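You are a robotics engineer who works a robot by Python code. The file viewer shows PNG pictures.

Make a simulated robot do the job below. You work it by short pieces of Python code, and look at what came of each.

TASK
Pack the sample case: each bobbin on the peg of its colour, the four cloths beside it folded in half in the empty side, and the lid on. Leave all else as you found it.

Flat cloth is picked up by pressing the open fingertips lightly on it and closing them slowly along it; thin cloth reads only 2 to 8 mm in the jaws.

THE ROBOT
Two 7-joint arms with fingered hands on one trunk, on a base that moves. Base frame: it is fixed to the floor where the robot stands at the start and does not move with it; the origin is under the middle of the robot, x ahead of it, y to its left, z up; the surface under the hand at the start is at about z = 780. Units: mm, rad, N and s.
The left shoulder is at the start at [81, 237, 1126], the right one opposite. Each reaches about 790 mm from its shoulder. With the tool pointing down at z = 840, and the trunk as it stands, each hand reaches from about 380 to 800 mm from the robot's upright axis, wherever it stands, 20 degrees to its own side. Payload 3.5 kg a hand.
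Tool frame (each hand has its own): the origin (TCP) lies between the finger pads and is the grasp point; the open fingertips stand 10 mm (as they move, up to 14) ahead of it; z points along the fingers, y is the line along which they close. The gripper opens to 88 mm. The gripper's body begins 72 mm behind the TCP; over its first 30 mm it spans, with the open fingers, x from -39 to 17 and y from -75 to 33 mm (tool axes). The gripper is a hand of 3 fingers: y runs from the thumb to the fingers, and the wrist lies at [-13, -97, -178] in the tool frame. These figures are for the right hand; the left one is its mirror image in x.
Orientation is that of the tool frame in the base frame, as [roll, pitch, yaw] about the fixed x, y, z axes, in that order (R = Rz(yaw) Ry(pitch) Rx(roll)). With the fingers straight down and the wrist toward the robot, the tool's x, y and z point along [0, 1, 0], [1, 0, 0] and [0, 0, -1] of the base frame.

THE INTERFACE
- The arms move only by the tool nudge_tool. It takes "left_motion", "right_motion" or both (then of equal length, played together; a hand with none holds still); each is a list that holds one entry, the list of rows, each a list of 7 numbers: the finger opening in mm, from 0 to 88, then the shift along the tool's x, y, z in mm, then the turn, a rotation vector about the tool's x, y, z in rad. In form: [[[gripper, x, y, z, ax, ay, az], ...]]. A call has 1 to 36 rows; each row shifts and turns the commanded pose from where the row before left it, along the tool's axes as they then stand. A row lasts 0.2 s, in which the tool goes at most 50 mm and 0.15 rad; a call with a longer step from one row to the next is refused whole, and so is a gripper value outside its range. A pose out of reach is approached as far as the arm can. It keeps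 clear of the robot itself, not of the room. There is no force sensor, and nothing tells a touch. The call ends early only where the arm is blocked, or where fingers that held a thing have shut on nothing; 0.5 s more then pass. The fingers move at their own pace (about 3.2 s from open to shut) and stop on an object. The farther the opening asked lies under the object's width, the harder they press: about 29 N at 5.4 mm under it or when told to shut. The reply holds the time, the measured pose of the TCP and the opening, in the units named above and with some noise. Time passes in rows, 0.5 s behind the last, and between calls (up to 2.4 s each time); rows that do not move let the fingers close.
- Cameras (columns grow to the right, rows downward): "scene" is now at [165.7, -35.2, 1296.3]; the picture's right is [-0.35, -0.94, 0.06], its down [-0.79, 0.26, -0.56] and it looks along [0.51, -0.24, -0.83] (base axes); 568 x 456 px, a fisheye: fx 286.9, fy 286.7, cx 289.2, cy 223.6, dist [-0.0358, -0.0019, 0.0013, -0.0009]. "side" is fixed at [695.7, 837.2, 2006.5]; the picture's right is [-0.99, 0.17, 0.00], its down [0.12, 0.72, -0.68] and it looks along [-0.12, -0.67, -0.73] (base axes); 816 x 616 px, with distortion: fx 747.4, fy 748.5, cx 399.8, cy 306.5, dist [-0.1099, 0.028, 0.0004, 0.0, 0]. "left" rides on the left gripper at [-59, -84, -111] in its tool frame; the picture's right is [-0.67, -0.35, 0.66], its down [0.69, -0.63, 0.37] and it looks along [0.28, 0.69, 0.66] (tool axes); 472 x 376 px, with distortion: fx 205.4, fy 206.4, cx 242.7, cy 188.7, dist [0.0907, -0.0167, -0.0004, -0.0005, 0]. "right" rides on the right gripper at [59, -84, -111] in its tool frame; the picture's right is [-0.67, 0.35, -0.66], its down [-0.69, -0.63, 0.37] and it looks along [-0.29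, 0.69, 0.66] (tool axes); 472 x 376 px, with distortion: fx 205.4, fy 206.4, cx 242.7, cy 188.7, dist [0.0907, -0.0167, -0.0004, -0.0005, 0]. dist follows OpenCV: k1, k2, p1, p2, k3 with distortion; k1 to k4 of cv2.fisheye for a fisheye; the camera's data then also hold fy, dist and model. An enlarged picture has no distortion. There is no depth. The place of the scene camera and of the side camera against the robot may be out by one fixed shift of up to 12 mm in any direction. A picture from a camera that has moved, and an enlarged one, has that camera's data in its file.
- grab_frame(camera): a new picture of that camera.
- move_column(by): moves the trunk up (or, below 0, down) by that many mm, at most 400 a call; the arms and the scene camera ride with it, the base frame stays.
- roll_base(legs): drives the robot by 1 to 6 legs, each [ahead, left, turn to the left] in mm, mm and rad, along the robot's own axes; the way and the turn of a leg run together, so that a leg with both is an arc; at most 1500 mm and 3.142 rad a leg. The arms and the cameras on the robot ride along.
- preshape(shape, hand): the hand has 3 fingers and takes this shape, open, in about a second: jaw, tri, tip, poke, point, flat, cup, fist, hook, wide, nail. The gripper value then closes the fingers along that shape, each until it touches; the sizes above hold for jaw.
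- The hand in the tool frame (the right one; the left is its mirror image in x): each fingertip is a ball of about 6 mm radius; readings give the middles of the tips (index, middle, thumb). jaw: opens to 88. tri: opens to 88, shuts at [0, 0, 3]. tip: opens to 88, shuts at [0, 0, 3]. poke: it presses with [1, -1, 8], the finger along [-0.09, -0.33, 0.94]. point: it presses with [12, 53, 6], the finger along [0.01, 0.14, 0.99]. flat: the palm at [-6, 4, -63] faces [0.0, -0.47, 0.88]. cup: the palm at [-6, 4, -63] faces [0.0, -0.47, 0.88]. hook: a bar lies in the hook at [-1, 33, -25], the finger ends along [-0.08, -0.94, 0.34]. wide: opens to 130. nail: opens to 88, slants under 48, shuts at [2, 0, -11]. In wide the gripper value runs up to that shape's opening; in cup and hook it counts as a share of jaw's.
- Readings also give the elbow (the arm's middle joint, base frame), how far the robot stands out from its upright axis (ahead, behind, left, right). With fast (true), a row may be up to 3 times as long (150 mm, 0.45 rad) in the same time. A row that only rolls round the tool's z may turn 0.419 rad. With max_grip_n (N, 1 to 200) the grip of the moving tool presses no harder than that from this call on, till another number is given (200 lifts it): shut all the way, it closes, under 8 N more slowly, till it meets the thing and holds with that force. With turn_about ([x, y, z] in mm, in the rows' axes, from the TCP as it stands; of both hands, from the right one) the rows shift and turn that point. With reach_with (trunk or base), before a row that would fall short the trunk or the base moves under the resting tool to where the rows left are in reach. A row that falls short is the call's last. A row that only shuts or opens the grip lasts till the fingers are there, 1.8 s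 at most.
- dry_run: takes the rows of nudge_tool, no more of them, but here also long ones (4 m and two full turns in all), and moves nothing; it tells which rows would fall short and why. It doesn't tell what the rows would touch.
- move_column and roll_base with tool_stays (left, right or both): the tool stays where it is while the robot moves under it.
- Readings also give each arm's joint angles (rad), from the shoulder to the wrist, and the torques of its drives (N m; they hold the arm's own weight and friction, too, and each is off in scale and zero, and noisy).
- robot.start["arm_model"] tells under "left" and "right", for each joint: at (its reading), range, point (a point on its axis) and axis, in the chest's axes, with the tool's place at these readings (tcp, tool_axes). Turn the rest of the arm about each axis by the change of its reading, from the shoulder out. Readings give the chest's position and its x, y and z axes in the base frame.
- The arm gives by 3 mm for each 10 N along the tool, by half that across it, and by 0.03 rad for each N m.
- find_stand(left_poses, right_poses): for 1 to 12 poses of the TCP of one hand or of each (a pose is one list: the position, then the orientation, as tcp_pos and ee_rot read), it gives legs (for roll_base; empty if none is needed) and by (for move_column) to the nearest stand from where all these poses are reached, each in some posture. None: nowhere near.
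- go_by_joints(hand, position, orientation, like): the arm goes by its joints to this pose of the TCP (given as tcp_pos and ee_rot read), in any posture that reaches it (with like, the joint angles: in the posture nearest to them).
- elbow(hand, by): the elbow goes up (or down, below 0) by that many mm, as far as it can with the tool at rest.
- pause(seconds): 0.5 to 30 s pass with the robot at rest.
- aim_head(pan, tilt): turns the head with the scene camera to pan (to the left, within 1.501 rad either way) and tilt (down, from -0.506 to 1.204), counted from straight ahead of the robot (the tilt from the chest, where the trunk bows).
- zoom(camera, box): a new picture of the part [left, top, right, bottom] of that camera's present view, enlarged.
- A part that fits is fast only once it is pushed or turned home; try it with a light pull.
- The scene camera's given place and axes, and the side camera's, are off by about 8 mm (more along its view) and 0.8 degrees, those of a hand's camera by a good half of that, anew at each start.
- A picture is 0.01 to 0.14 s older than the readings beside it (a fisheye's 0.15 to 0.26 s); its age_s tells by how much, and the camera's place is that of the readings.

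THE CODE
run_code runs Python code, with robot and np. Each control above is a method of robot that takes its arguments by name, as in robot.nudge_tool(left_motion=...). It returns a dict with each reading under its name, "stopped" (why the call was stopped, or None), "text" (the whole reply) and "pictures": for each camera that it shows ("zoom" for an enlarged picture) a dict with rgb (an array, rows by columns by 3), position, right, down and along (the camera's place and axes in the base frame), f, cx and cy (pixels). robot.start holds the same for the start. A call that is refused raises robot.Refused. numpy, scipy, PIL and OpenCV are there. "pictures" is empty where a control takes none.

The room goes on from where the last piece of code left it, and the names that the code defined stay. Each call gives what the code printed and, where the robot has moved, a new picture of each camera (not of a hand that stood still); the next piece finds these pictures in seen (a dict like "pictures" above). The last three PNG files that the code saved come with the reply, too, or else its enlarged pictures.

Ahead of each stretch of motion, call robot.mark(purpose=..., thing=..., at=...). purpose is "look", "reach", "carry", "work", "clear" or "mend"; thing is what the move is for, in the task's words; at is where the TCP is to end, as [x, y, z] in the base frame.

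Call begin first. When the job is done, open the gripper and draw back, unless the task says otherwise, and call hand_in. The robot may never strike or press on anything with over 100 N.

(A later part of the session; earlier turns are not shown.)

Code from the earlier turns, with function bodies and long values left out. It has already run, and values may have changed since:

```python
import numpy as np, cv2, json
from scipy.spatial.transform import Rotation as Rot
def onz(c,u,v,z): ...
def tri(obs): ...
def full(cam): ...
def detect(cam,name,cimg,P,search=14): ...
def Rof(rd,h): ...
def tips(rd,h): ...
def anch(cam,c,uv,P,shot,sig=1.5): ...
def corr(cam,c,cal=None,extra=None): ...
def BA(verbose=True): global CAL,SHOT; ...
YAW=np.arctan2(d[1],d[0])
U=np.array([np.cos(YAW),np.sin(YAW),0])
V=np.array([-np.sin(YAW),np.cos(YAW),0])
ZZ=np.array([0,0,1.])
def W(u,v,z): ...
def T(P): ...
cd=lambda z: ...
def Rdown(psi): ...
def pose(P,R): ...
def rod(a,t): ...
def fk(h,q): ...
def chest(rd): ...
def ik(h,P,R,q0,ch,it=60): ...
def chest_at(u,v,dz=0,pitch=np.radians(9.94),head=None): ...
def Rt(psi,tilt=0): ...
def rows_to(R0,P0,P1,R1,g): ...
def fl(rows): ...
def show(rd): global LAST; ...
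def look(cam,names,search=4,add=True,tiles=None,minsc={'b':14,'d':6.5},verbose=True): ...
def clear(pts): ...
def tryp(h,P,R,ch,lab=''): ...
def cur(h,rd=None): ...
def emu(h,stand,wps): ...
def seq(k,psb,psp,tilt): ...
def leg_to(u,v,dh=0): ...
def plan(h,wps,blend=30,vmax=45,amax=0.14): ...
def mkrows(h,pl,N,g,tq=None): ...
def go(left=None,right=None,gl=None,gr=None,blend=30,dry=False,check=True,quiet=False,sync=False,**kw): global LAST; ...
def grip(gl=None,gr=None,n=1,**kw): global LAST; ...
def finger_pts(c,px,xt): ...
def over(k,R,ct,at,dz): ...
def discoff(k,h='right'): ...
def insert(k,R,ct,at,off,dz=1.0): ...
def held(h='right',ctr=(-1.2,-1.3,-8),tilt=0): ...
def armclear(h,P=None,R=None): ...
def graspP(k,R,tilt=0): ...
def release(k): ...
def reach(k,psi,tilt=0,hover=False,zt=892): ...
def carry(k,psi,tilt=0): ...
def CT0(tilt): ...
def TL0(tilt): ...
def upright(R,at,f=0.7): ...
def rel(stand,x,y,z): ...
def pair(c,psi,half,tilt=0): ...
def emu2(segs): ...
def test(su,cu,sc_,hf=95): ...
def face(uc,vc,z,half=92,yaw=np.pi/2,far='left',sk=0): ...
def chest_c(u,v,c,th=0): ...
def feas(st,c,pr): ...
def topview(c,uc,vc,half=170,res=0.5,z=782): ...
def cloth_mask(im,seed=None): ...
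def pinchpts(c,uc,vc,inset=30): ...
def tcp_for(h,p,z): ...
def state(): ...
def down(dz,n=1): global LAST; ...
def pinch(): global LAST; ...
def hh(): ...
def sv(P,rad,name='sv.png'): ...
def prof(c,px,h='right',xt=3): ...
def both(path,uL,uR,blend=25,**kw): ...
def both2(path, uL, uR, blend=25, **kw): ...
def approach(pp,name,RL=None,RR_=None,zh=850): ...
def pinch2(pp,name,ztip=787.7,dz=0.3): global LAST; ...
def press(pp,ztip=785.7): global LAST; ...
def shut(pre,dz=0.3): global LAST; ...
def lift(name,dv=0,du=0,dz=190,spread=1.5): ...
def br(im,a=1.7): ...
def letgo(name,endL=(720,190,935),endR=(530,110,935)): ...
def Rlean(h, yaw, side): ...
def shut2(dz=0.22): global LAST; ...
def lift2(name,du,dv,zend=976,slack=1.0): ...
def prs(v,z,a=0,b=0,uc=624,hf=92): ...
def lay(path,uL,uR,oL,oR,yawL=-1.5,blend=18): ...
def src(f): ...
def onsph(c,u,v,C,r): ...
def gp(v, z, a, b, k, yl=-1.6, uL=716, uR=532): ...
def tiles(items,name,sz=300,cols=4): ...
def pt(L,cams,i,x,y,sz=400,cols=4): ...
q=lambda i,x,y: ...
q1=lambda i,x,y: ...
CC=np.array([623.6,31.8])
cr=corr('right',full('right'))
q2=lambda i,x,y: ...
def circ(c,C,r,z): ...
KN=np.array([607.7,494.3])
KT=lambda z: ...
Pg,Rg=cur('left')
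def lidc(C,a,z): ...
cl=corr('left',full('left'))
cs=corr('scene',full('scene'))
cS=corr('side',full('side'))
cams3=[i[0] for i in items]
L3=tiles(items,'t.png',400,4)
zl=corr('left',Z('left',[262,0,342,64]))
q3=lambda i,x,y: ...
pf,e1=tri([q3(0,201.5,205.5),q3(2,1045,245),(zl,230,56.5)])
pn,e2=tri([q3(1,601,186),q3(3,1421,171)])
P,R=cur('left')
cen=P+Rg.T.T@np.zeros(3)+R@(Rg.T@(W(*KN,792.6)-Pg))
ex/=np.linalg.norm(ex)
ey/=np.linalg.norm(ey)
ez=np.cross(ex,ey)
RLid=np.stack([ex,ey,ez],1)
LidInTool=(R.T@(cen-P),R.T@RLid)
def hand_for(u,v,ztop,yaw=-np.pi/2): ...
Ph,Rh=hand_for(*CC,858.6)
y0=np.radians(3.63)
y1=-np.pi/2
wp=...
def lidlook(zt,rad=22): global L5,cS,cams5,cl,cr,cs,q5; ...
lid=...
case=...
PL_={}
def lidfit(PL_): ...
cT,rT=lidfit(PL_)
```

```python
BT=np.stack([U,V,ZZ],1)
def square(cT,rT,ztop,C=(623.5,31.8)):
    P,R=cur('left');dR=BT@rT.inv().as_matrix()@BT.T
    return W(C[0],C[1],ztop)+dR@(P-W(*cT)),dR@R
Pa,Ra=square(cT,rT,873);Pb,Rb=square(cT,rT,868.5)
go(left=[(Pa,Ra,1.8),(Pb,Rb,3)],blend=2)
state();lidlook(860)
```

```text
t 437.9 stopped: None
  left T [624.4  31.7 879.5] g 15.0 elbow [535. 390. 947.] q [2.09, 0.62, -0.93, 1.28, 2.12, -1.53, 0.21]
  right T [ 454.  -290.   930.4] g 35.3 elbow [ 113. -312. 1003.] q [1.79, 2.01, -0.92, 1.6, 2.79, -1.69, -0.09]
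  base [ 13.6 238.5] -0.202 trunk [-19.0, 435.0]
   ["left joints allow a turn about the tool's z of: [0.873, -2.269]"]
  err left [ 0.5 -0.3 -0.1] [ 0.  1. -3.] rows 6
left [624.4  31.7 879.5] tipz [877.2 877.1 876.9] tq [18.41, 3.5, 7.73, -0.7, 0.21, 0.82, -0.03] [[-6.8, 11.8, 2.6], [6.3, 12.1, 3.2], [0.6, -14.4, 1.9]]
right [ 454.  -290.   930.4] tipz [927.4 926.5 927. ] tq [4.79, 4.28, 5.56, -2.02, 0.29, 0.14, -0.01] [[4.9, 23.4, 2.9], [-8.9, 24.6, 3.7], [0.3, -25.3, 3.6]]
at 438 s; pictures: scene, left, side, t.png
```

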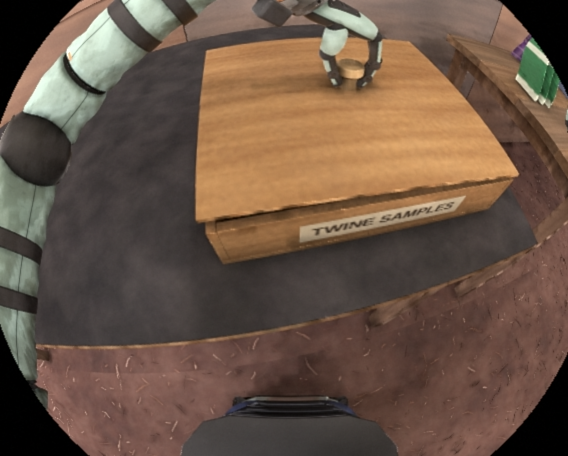

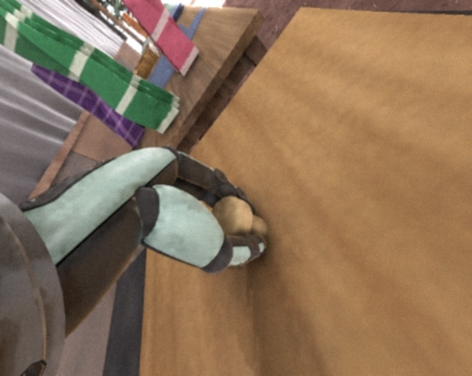

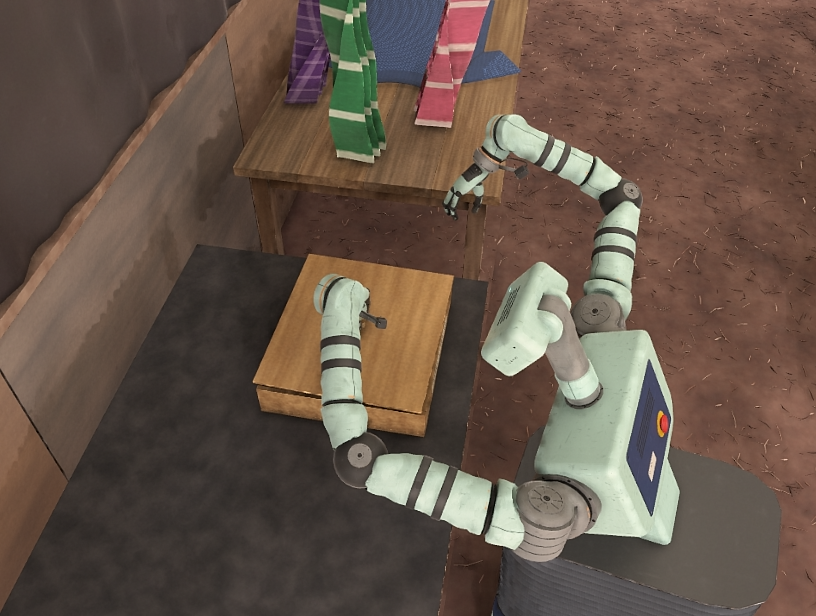

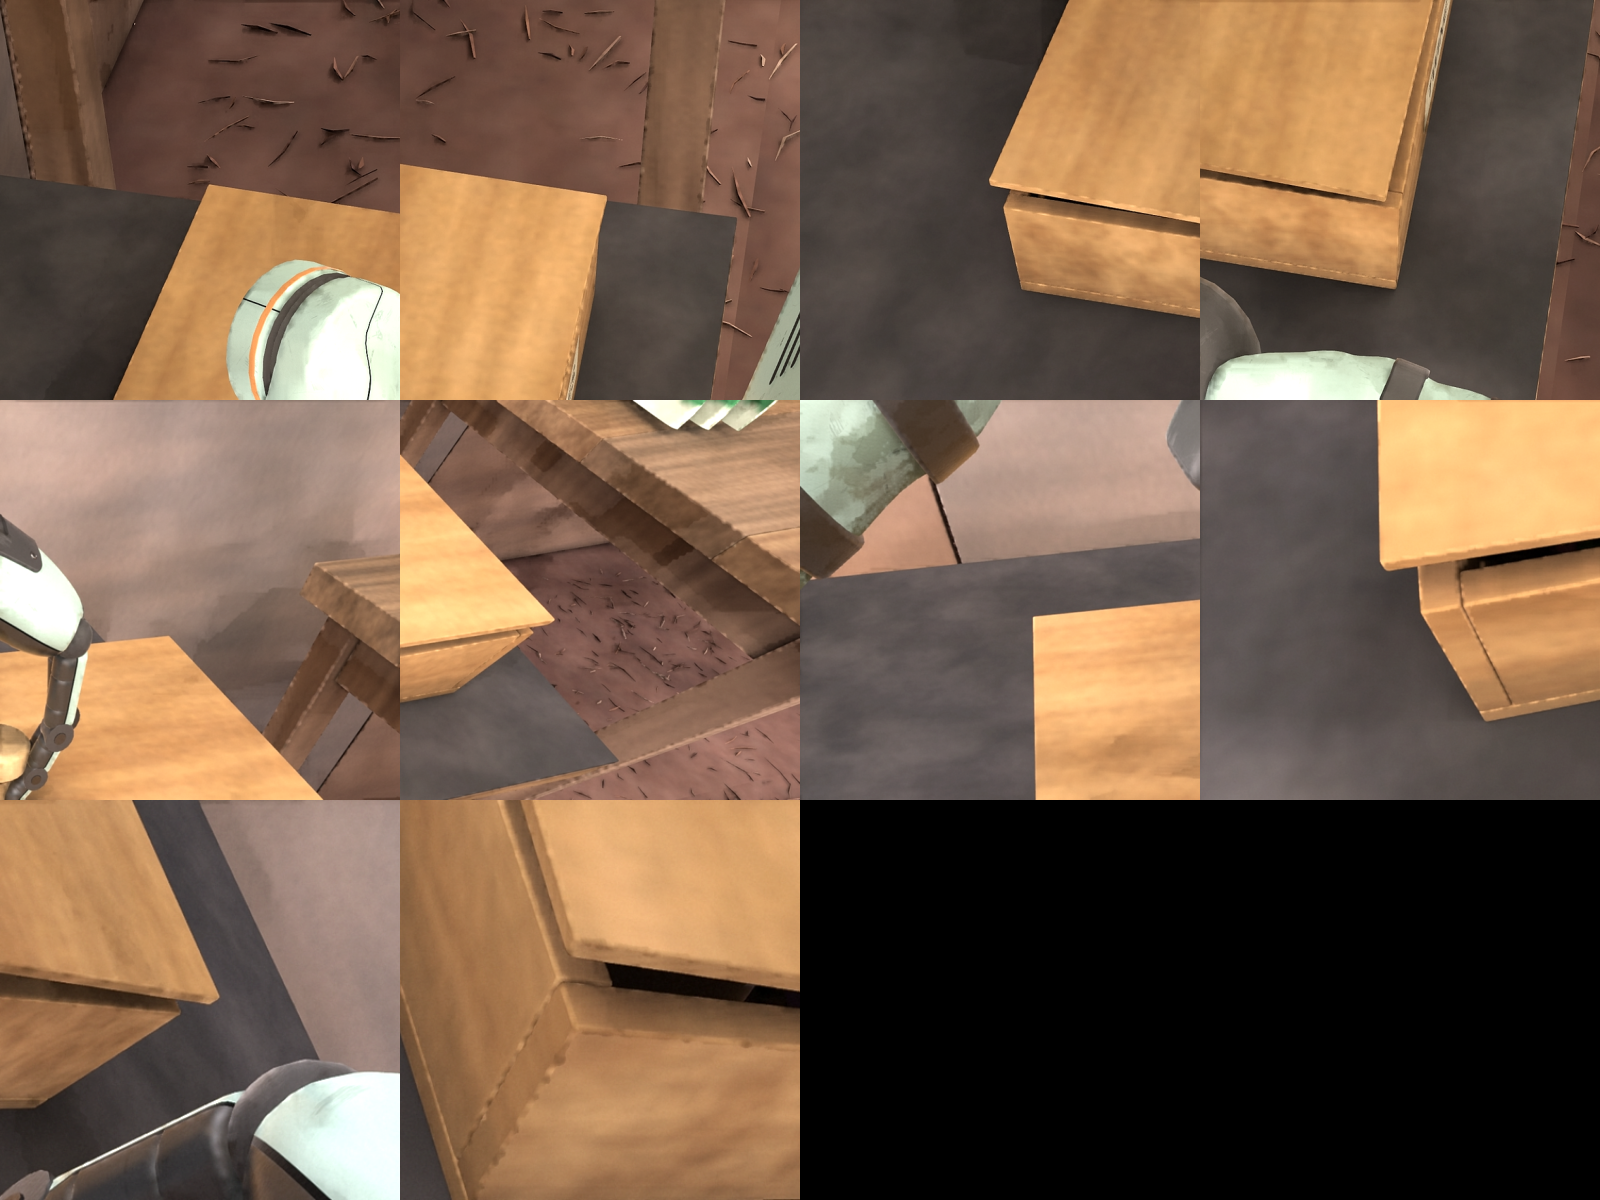

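```python
lid={'far-right':[q5(0,210,184),q5(4,168,635.5),q5(8,219.5,995)],'near-right':[q5(1,607,195.5),q5(5,554.5,620),q5(9,574,938)],'far-left':[q5(2,989.5,180),q5(6,1033,617)],'near-left':[q5(3,1385,195),q5(7,1381,560)]}
PL_={}
for k,o in lid.items():
    p,e=tri(o);PL_[k]=T(p);print('lid',k,T(p).round(1),e)
cT,rT=lidfit(PL_)
```

```text
lid far-right [ 784.  -156.4  869.8] [0.5, 1.2, 1.2]
lid near-right [ 454.4 -147.3  868.9] [0.3, 0.4, 0.7]
lid far-left [795.1 212.7 868.9] [0.2, 0.2]
lid near-left [465.4 221.  868.1] [0.3, 0.3]
centre [624.7  32.5 868.9] rot mrad [ -2.4  -2.5 -28.4] res [[-0.1, 0.2, 0.0], [-0.5, -0.1, -0.0], [0.5, 0.4, -0.0], [0.1, -0.6, 0.0]]
at 438 s; pictures: none, as the robot has not moved
```

```python
Pb,Rb=square(cT,rT,866.3)
go(left=[(Pb,Rb,0.9)])
state();lidlook(860)
```

```text
t 439.0 stopped: None
  left T [623.   32.2 877.6] g 15.0 elbow [535. 392. 947.] q [2.09, 0.63, -0.94, 1.3, 2.1, -1.52, 0.24]
  right T [ 453.8 -289.9  930.5] g 35.3 elbow [ 113. -312. 1003.] q [1.79, 2.01, -0.92, 1.6, 2.79, -1.69, -0.09]
  base [ 13.6 238.5] -0.202 trunk [-19.0, 435.0]
   ["left joints allow a turn about the tool's z of: [0.873, -2.269]"]
  err left [-0.2  1.2  0.7] [ 1.  1. -6.] rows 5
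left [623.   32.2 877.6] tipz [875.3 875.2 875.1] tq [18.91, 3.17, 7.88, -1.42, 0.13, 0.88, -0.09] [[-6.8, 11.8, 2.6], [6.3, 12.1, 3.2], [0.6, -14.4, 1.9]]
right [ 453.8 -289.9  930.5] tipz [927.5 926.6 927.1] tq [4.79, 4.24, 5.43, -1.98, 0.28, 0.18, -0.03] [[4.9, 23.4, 2.9], [-8.9, 24.6, 3.7], [0.3, -25.3, 3.6]]
at 439 s; pictures: scene, side, t.png
```

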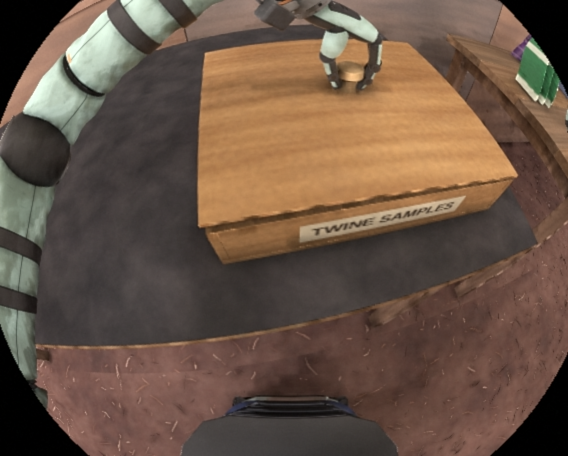

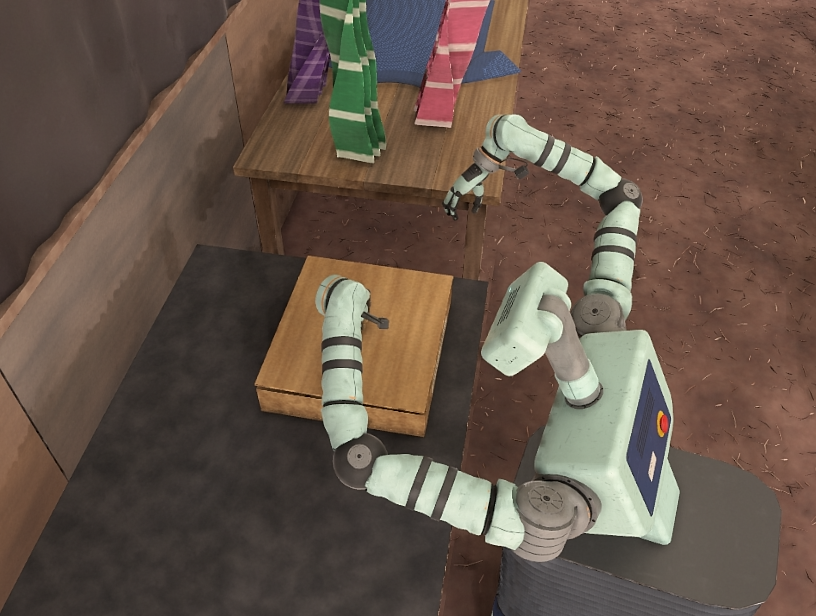

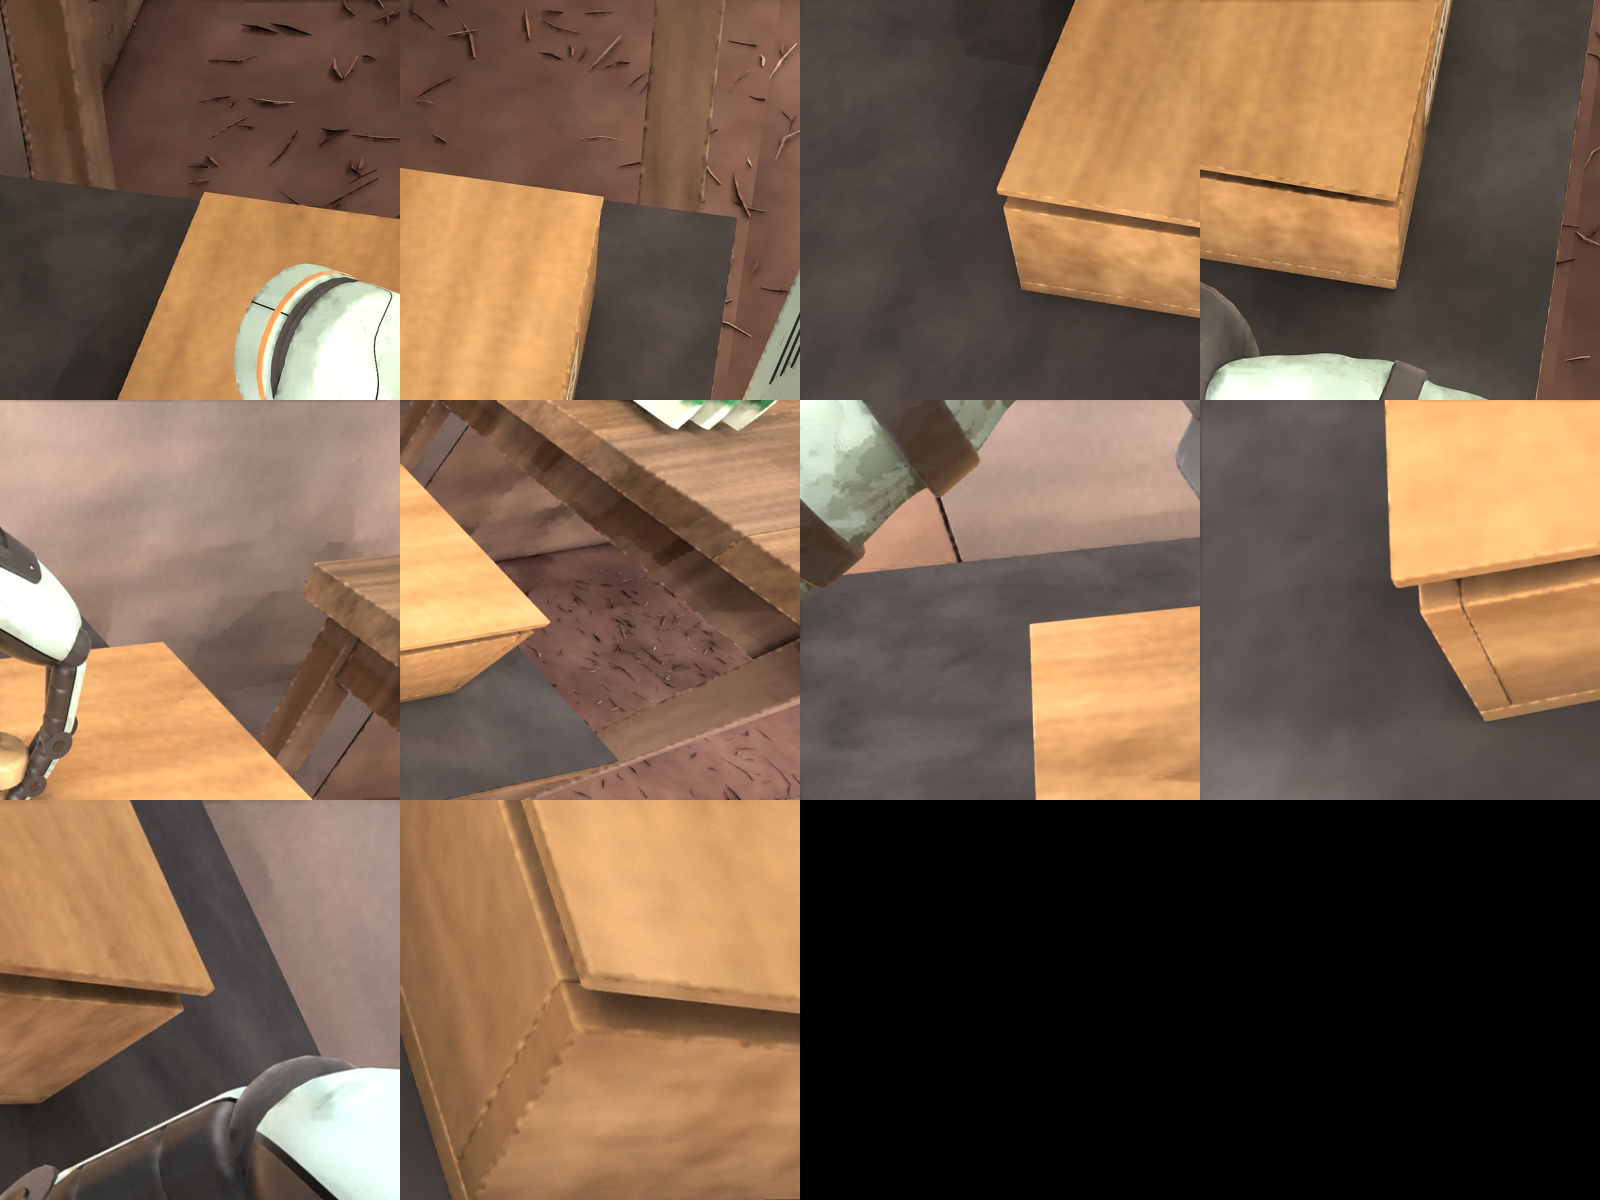

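```python
lid={'far-right':[q5(0,205,192),q5(4,163,641.5),q5(8,214.5,987)],'near-right':[q5(1,603,197.5),q5(5,550.5,622),q5(9,584,970)],'far-left':[q5(2,997,188.5),q5(6,1030,624)],'near-left':[q5(3,1396,197),q5(7,1391.5,578)]}
PL_={}
for k,o in lid.items():
    p,e=tri(o);PL_[k]=T(p);print('lid',k,T(p).round(1),e)
cT,rT=lidfit(PL_)
```

```text
lid far-right [ 785.5 -153.2  866.8] [0.8, 1.0, 0.7]
lid near-right [ 456.4 -150.1  864.7] [0.6, 0.4, 0.5]
lid far-left [790.7 215.1 866.7] [0.2, 0.2]
lid near-left [460.5 219.6 866.4] [0.3, 0.3]
centre [623.3  32.9 866.1] rot mrad [  2.2  -3.5 -12.2] res [[-0.3, 0.4, 0.5], [0.1, -0.4, -0.5], [0.5, -0.2, -0.5], [-0.3, 0.3, 0.5]]
at 439 s; pictures: none, as the robot has not moved
```

```python
rT2=Rot.from_rotvec(rT.as_rotvec()*[0.5,0.5,1.05])
Pa,Ra=square(cT,rT2,865.8,(623.5,31.6));Pb,Rb=square(cT,rT2,856,(623.5,31.6))
go(left=[(Pa,Ra,0.45),(Pb,Rb,2.2)],blend=0)
state();lidlook(860)
```

```text
t 441.0 stopped: None
  left T [623.   30.  868.6] g 15.0 elbow [536. 393. 941.] q [2.07, 0.63, -0.95, 1.32, 2.07, -1.49, 0.25]
  right T [ 453.4 -289.8  930.9] g 35.3 elbow [ 113. -312. 1003.] q [1.79, 2.01, -0.93, 1.6, 2.79, -1.69, -0.09]
  base [ 13.6 238.5] -0.202 trunk [-19.0, 435.0]
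   ["left joints allow a turn about the tool's z of: [0.873, -2.269]"]
  err left [-0.3 -0.9  1.1] [-7. -4.  3.] rows 9
left [623.   30.  868.6] tipz [866.4 866.3 866. ] tq [16.5, 2.6, 6.36, -0.75, 0.13, 0.58, -0.02] [[-6.8, 11.8, 2.6], [6.3, 12.1, 3.2], [0.6, -14.4, 1.9]]
right [ 453.4 -289.8  930.9] tipz [927.9 927.1 927.4] tq [4.24, 3.83, 5.05, -2.17, 0.22, 0.26, -0.07] [[4.9, 23.4, 2.9], [-8.9, 24.6, 3.7], [0.3, -25.3, 3.6]]
at 441 s; pictures: scene, left, side, t.png
```

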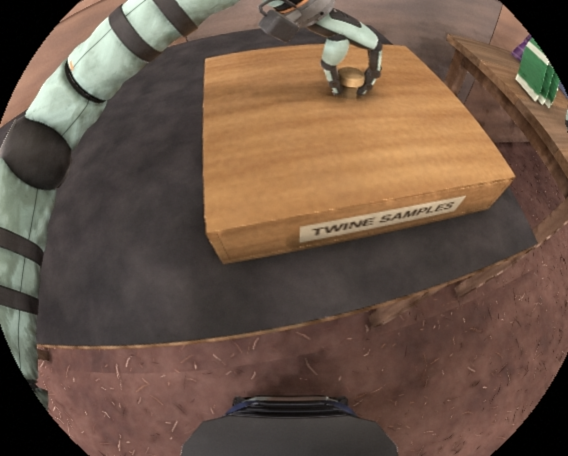

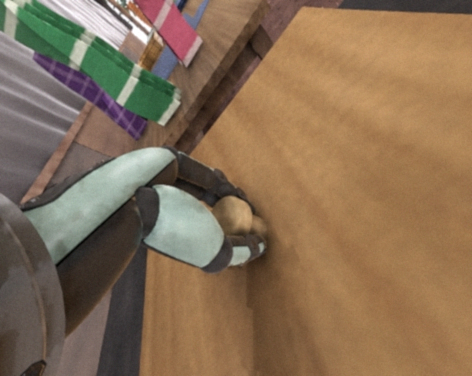

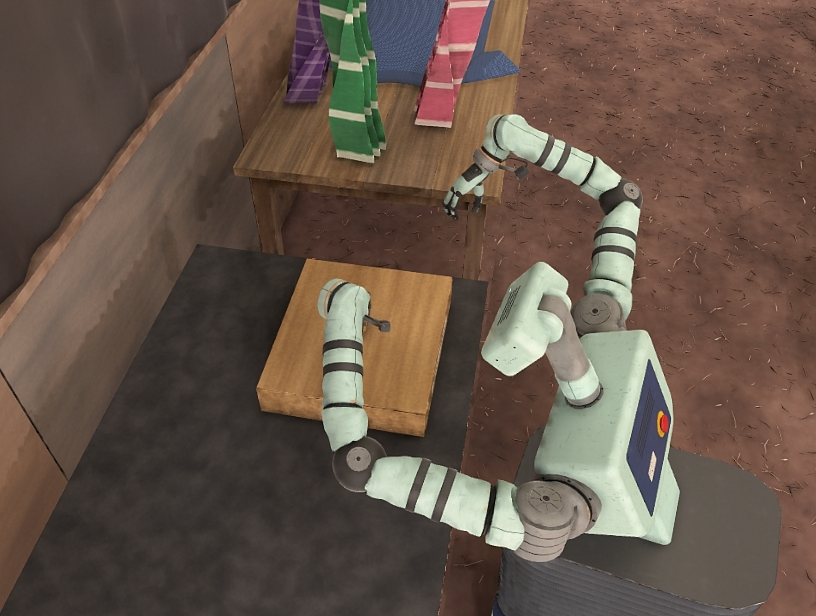

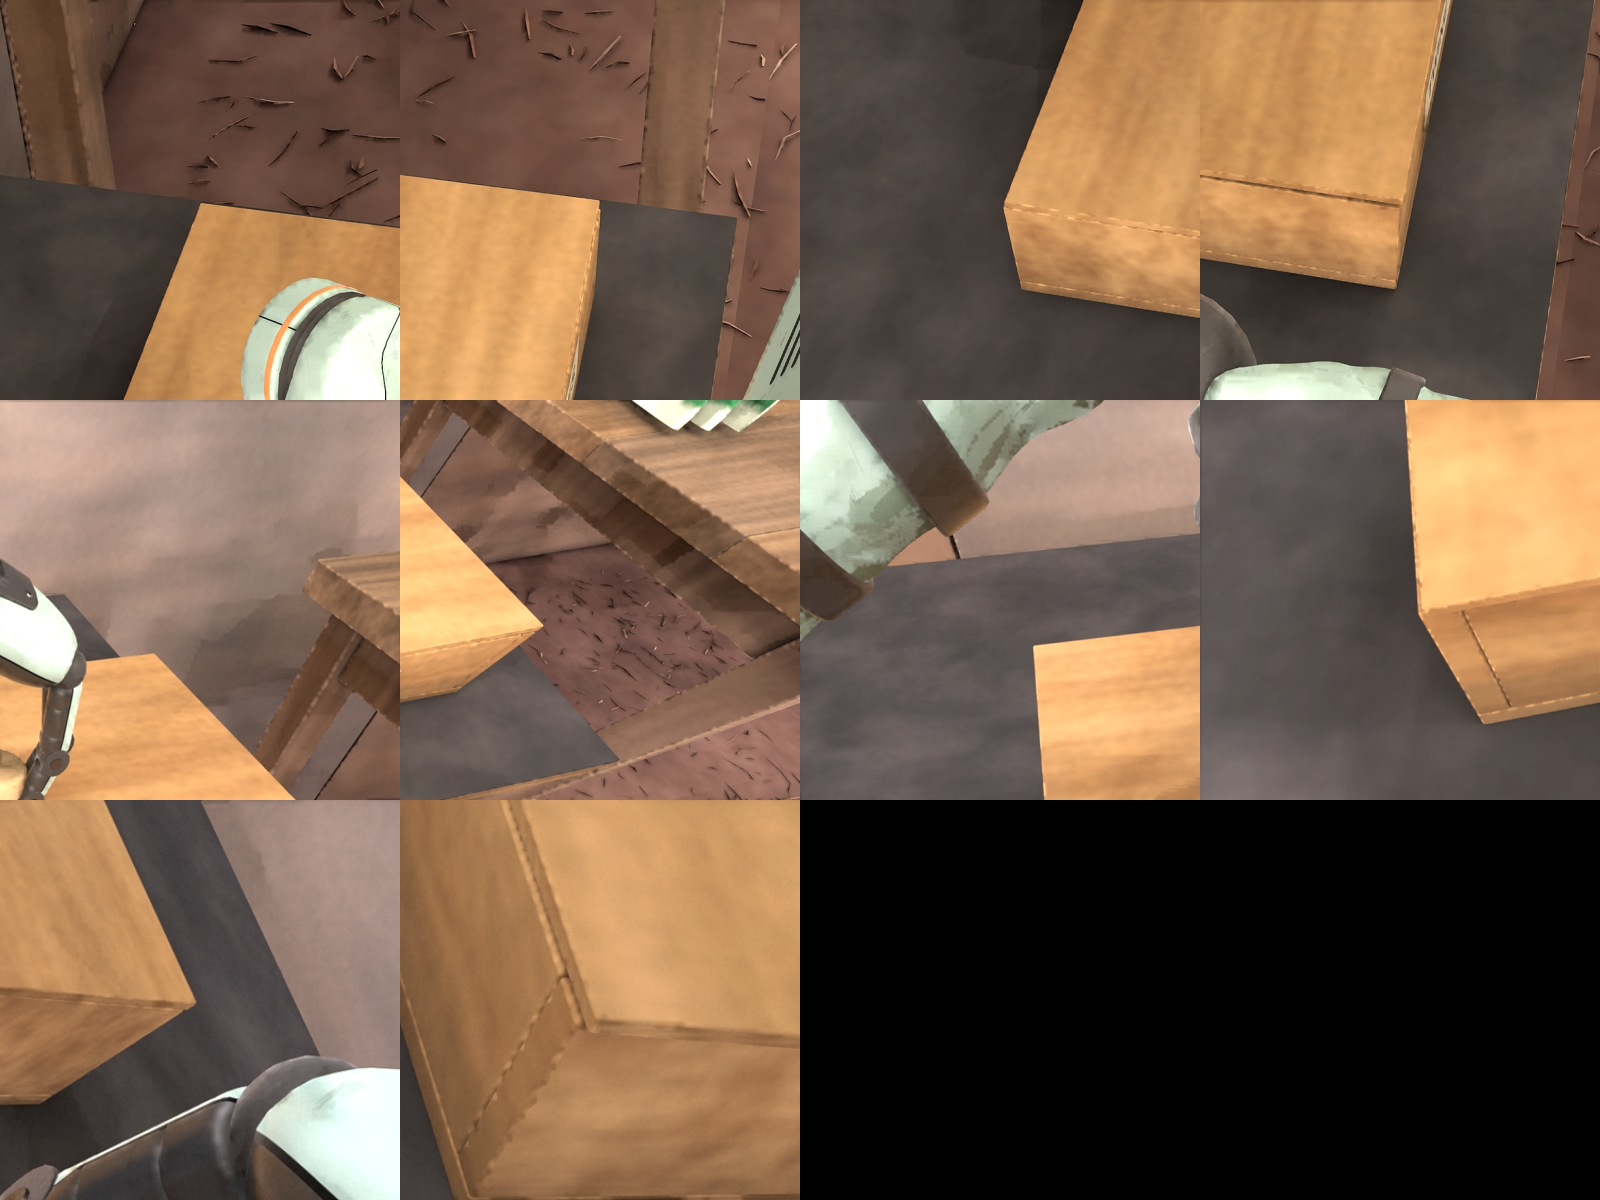

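```python
robot.mark(purpose='work',thing='lid',at=list(cur('left')[0]-[0,0,2]))
Pn,Rn=cur('left');dn=Rn.T@np.array([0,0,-1.]);lv=Rn.T@V
LAST=robot.nudge_tool(left_motion=fl([[0,*(dn*1.5+lv*0.4),0,0,0],[0,*(dn*2+lv*0.4),0,0,0],[0,*(dn*2),0,0,0],[0,*(dn*1.5),0,0,0],[0,*(dn*1),0,0,0]]));print(LAST['stopped'],LAST['left_grip_width']);state();lidlook(860)
```

```text
None 15.4
left [622.4  30.7 867.3] tipz [865.1 865.4 864.3] tq [7.6, 1.07, -1.25, -0.04, 0.2, -1.11, -0.11] [[-6.8, 11.8, 2.6], [6.8, 13.5, 2.9], [-0.3, -14.0, 2.2]]
right [ 453.  -289.8  930.5] tipz [927.5 926.6 927. ] tq [4.71, 3.96, 5.46, -2.1, 0.26, 0.19, -0.05] [[4.9, 23.4, 2.9], [-8.9, 24.6, 3.7], [0.3, -25.3, 3.6]]
at 442 s; pictures: scene, side, t.png
```

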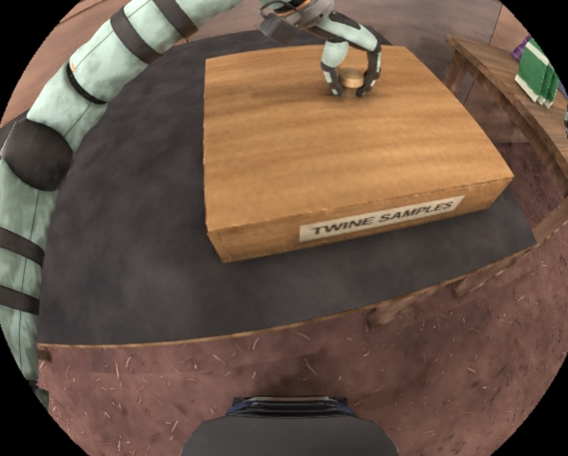

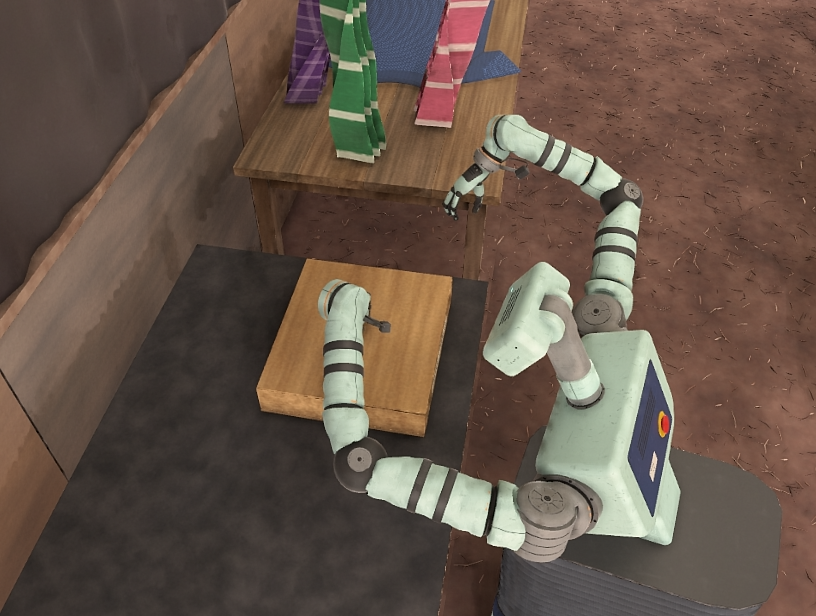

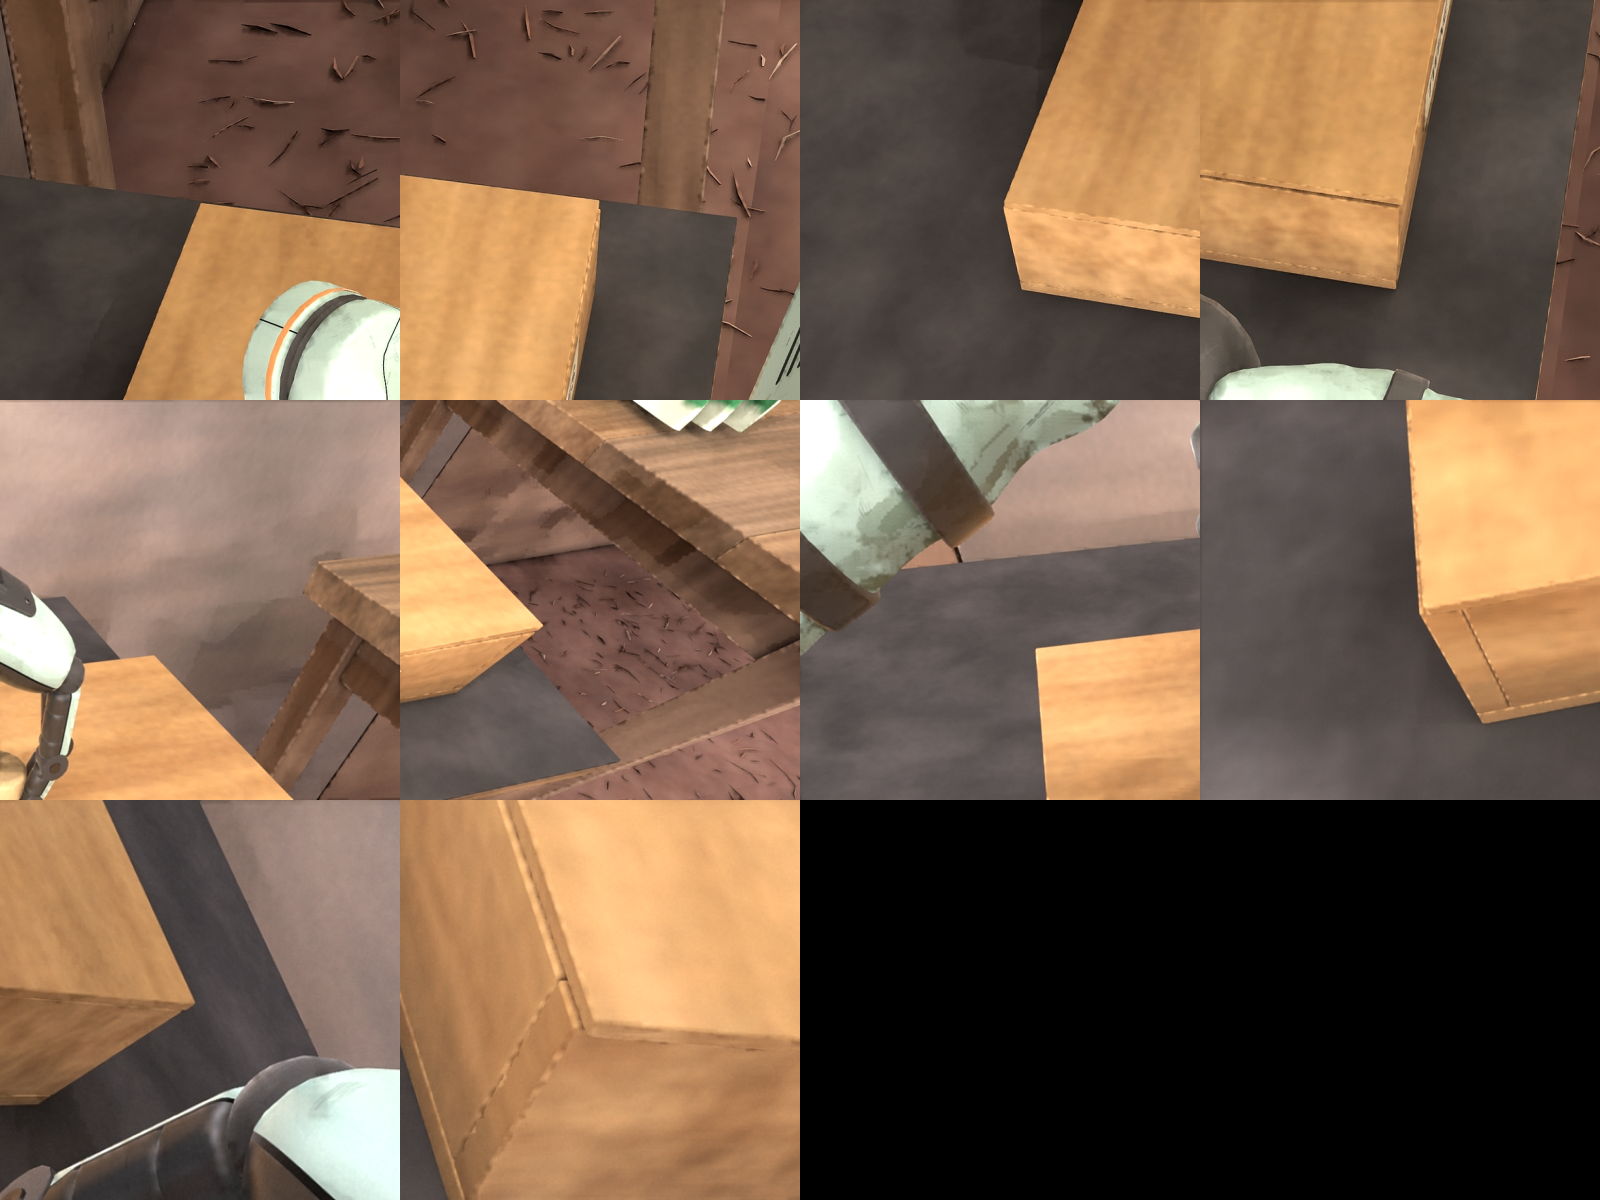

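```python
lid={'far-right':[q5(0,201,203.5),q5(4,154,655.5),q5(8,194.5,1000)],'near-right':[q5(1,599,200.5),q5(5,543,625),q5(9,590,1020)],'far-left':[q5(2,1004,205),q5(6,1035.5,648.5)],'near-left':[q5(3,1399,200),q5(7,1423,606)]}
PL_={k:T(tri(o)[0]) for k,o in lid.items()};print({k:v.round(1).tolist() for k,v in PL_.items()});lidfit(PL_)
Pn,Rn=cur('left');up=Rn.T@ZZ
LAST=robot.nudge_tool(left_motion=fl([[0,*(up*3),0,0,0],[0,*(up*4),0,0,0],[0,*(up*3),0,0,0],[0,*(up*2),0,0,0]]));print(LAST['stopped'],LAST['left_grip_width']);state();lidlook(860)
```

```text
{'far-right': [788.7, -152.3, 857.4], 'near-right': [459.3, -154.5, 857.2], 'far-left': [788.1, 216.7, 856.2], 'near-left': [458.9, 214.7, 856.4]}
centre [623.7  31.2 856.8] rot mrad [-2.7  0.   3.5] res [[-0.4, 0.4, 0.1], [-0.4, -0.6, -0.1], [0.3, 0.5, -0.1], [0.5, -0.4, 0.1]]
None 15.4
left [622.8  30.6 871.5] tipz [869.2 869.  869.4] tq [18.28, 2.8, 8.27, -0.66, 0.17, 0.94, -0.02] [[-6.8, 11.8, 2.6], [8.1, 13.0, 3.4], [-0.1, -14.8, 1.4]]
right [ 453.5 -289.9  931.1] tipz [928.1 927.3 927.6] tq [4.27, 4.08, 5.25, -2.12, 0.23, 0.23, -0.06] [[4.9, 23.4, 2.9], [-8.9, 24.6, 3.7], [0.3, -25.3, 3.6]]
at 444 s; pictures: scene, left, side, t.png
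```

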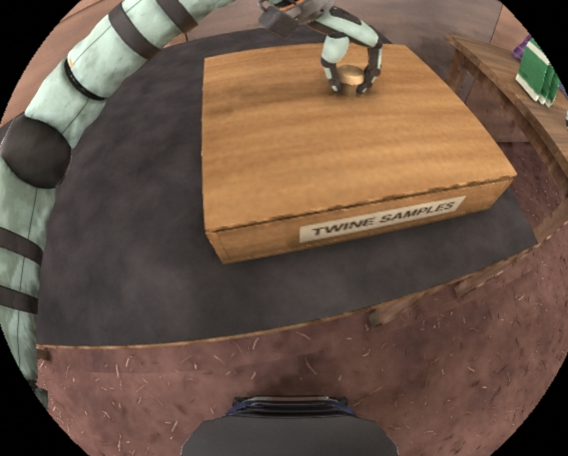

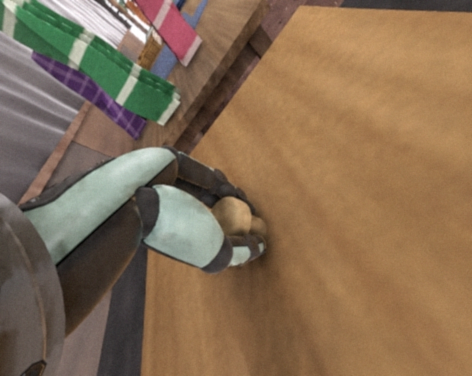

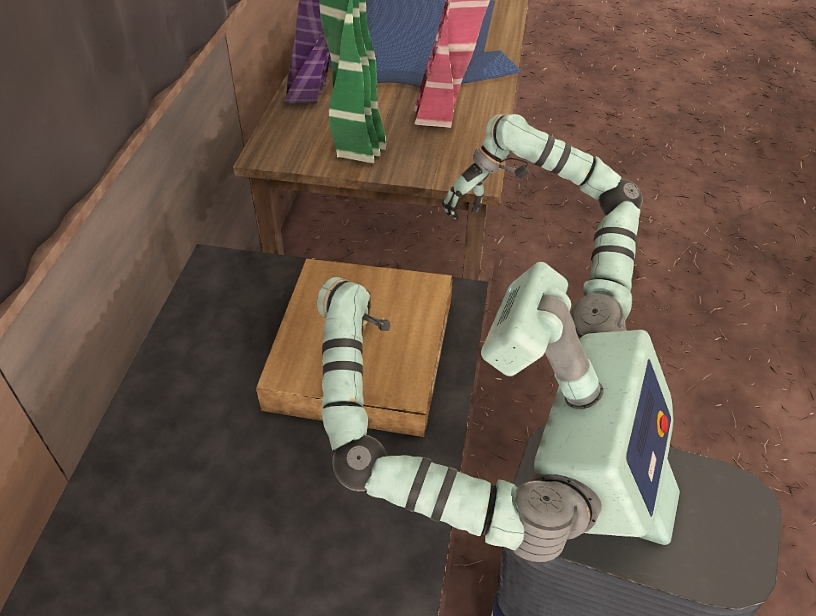

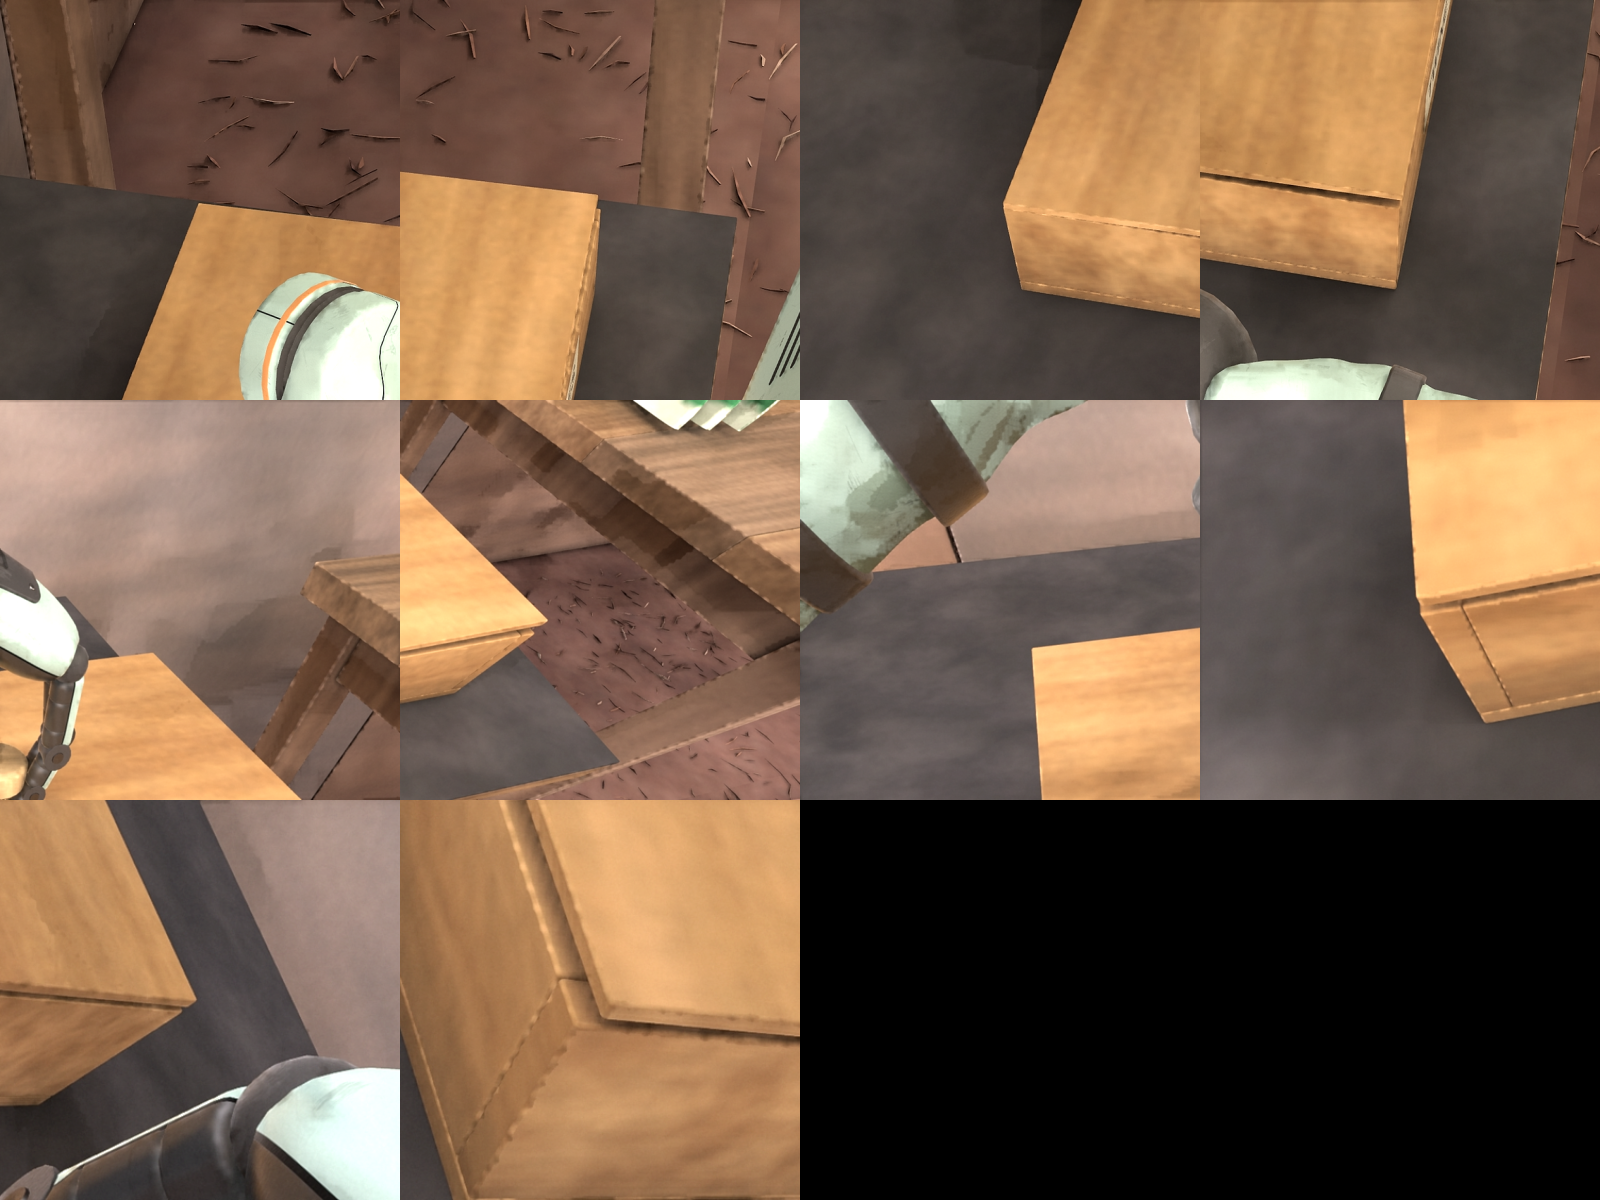

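```python
robot.mark(purpose='work',thing='lid',at=list(Pn))
P,R=cur('left');up=R.T@ZZ
LAST=robot.nudge_tool(left_motion=fl([[0,*(up*k),0,0,0] for k in(1.5,3,3.5,3,1.5)]));state();lidlook(860)
```

```text
left [622.8  30.4 884.1] tipz [881.9 881.6 880.8] tq [18.78, 3.79, 7.87, -0.6, 0.12, 0.93, -0.04] [[-6.8, 11.8, 2.6], [8.1, 13.0, 3.4], [-0.8, -15.1, 2.5]]
right [ 453.8 -290.   930.7] tipz [927.7 926.8 927.3] tq [4.55, 4.08, 5.46, -2.01, 0.28, 0.19, -0.04] [[4.9, 23.4, 2.9], [-8.9, 24.6, 3.7], [0.3, -25.3, 3.6]]
at 445 s; pictures: scene, left, side, t.png
```

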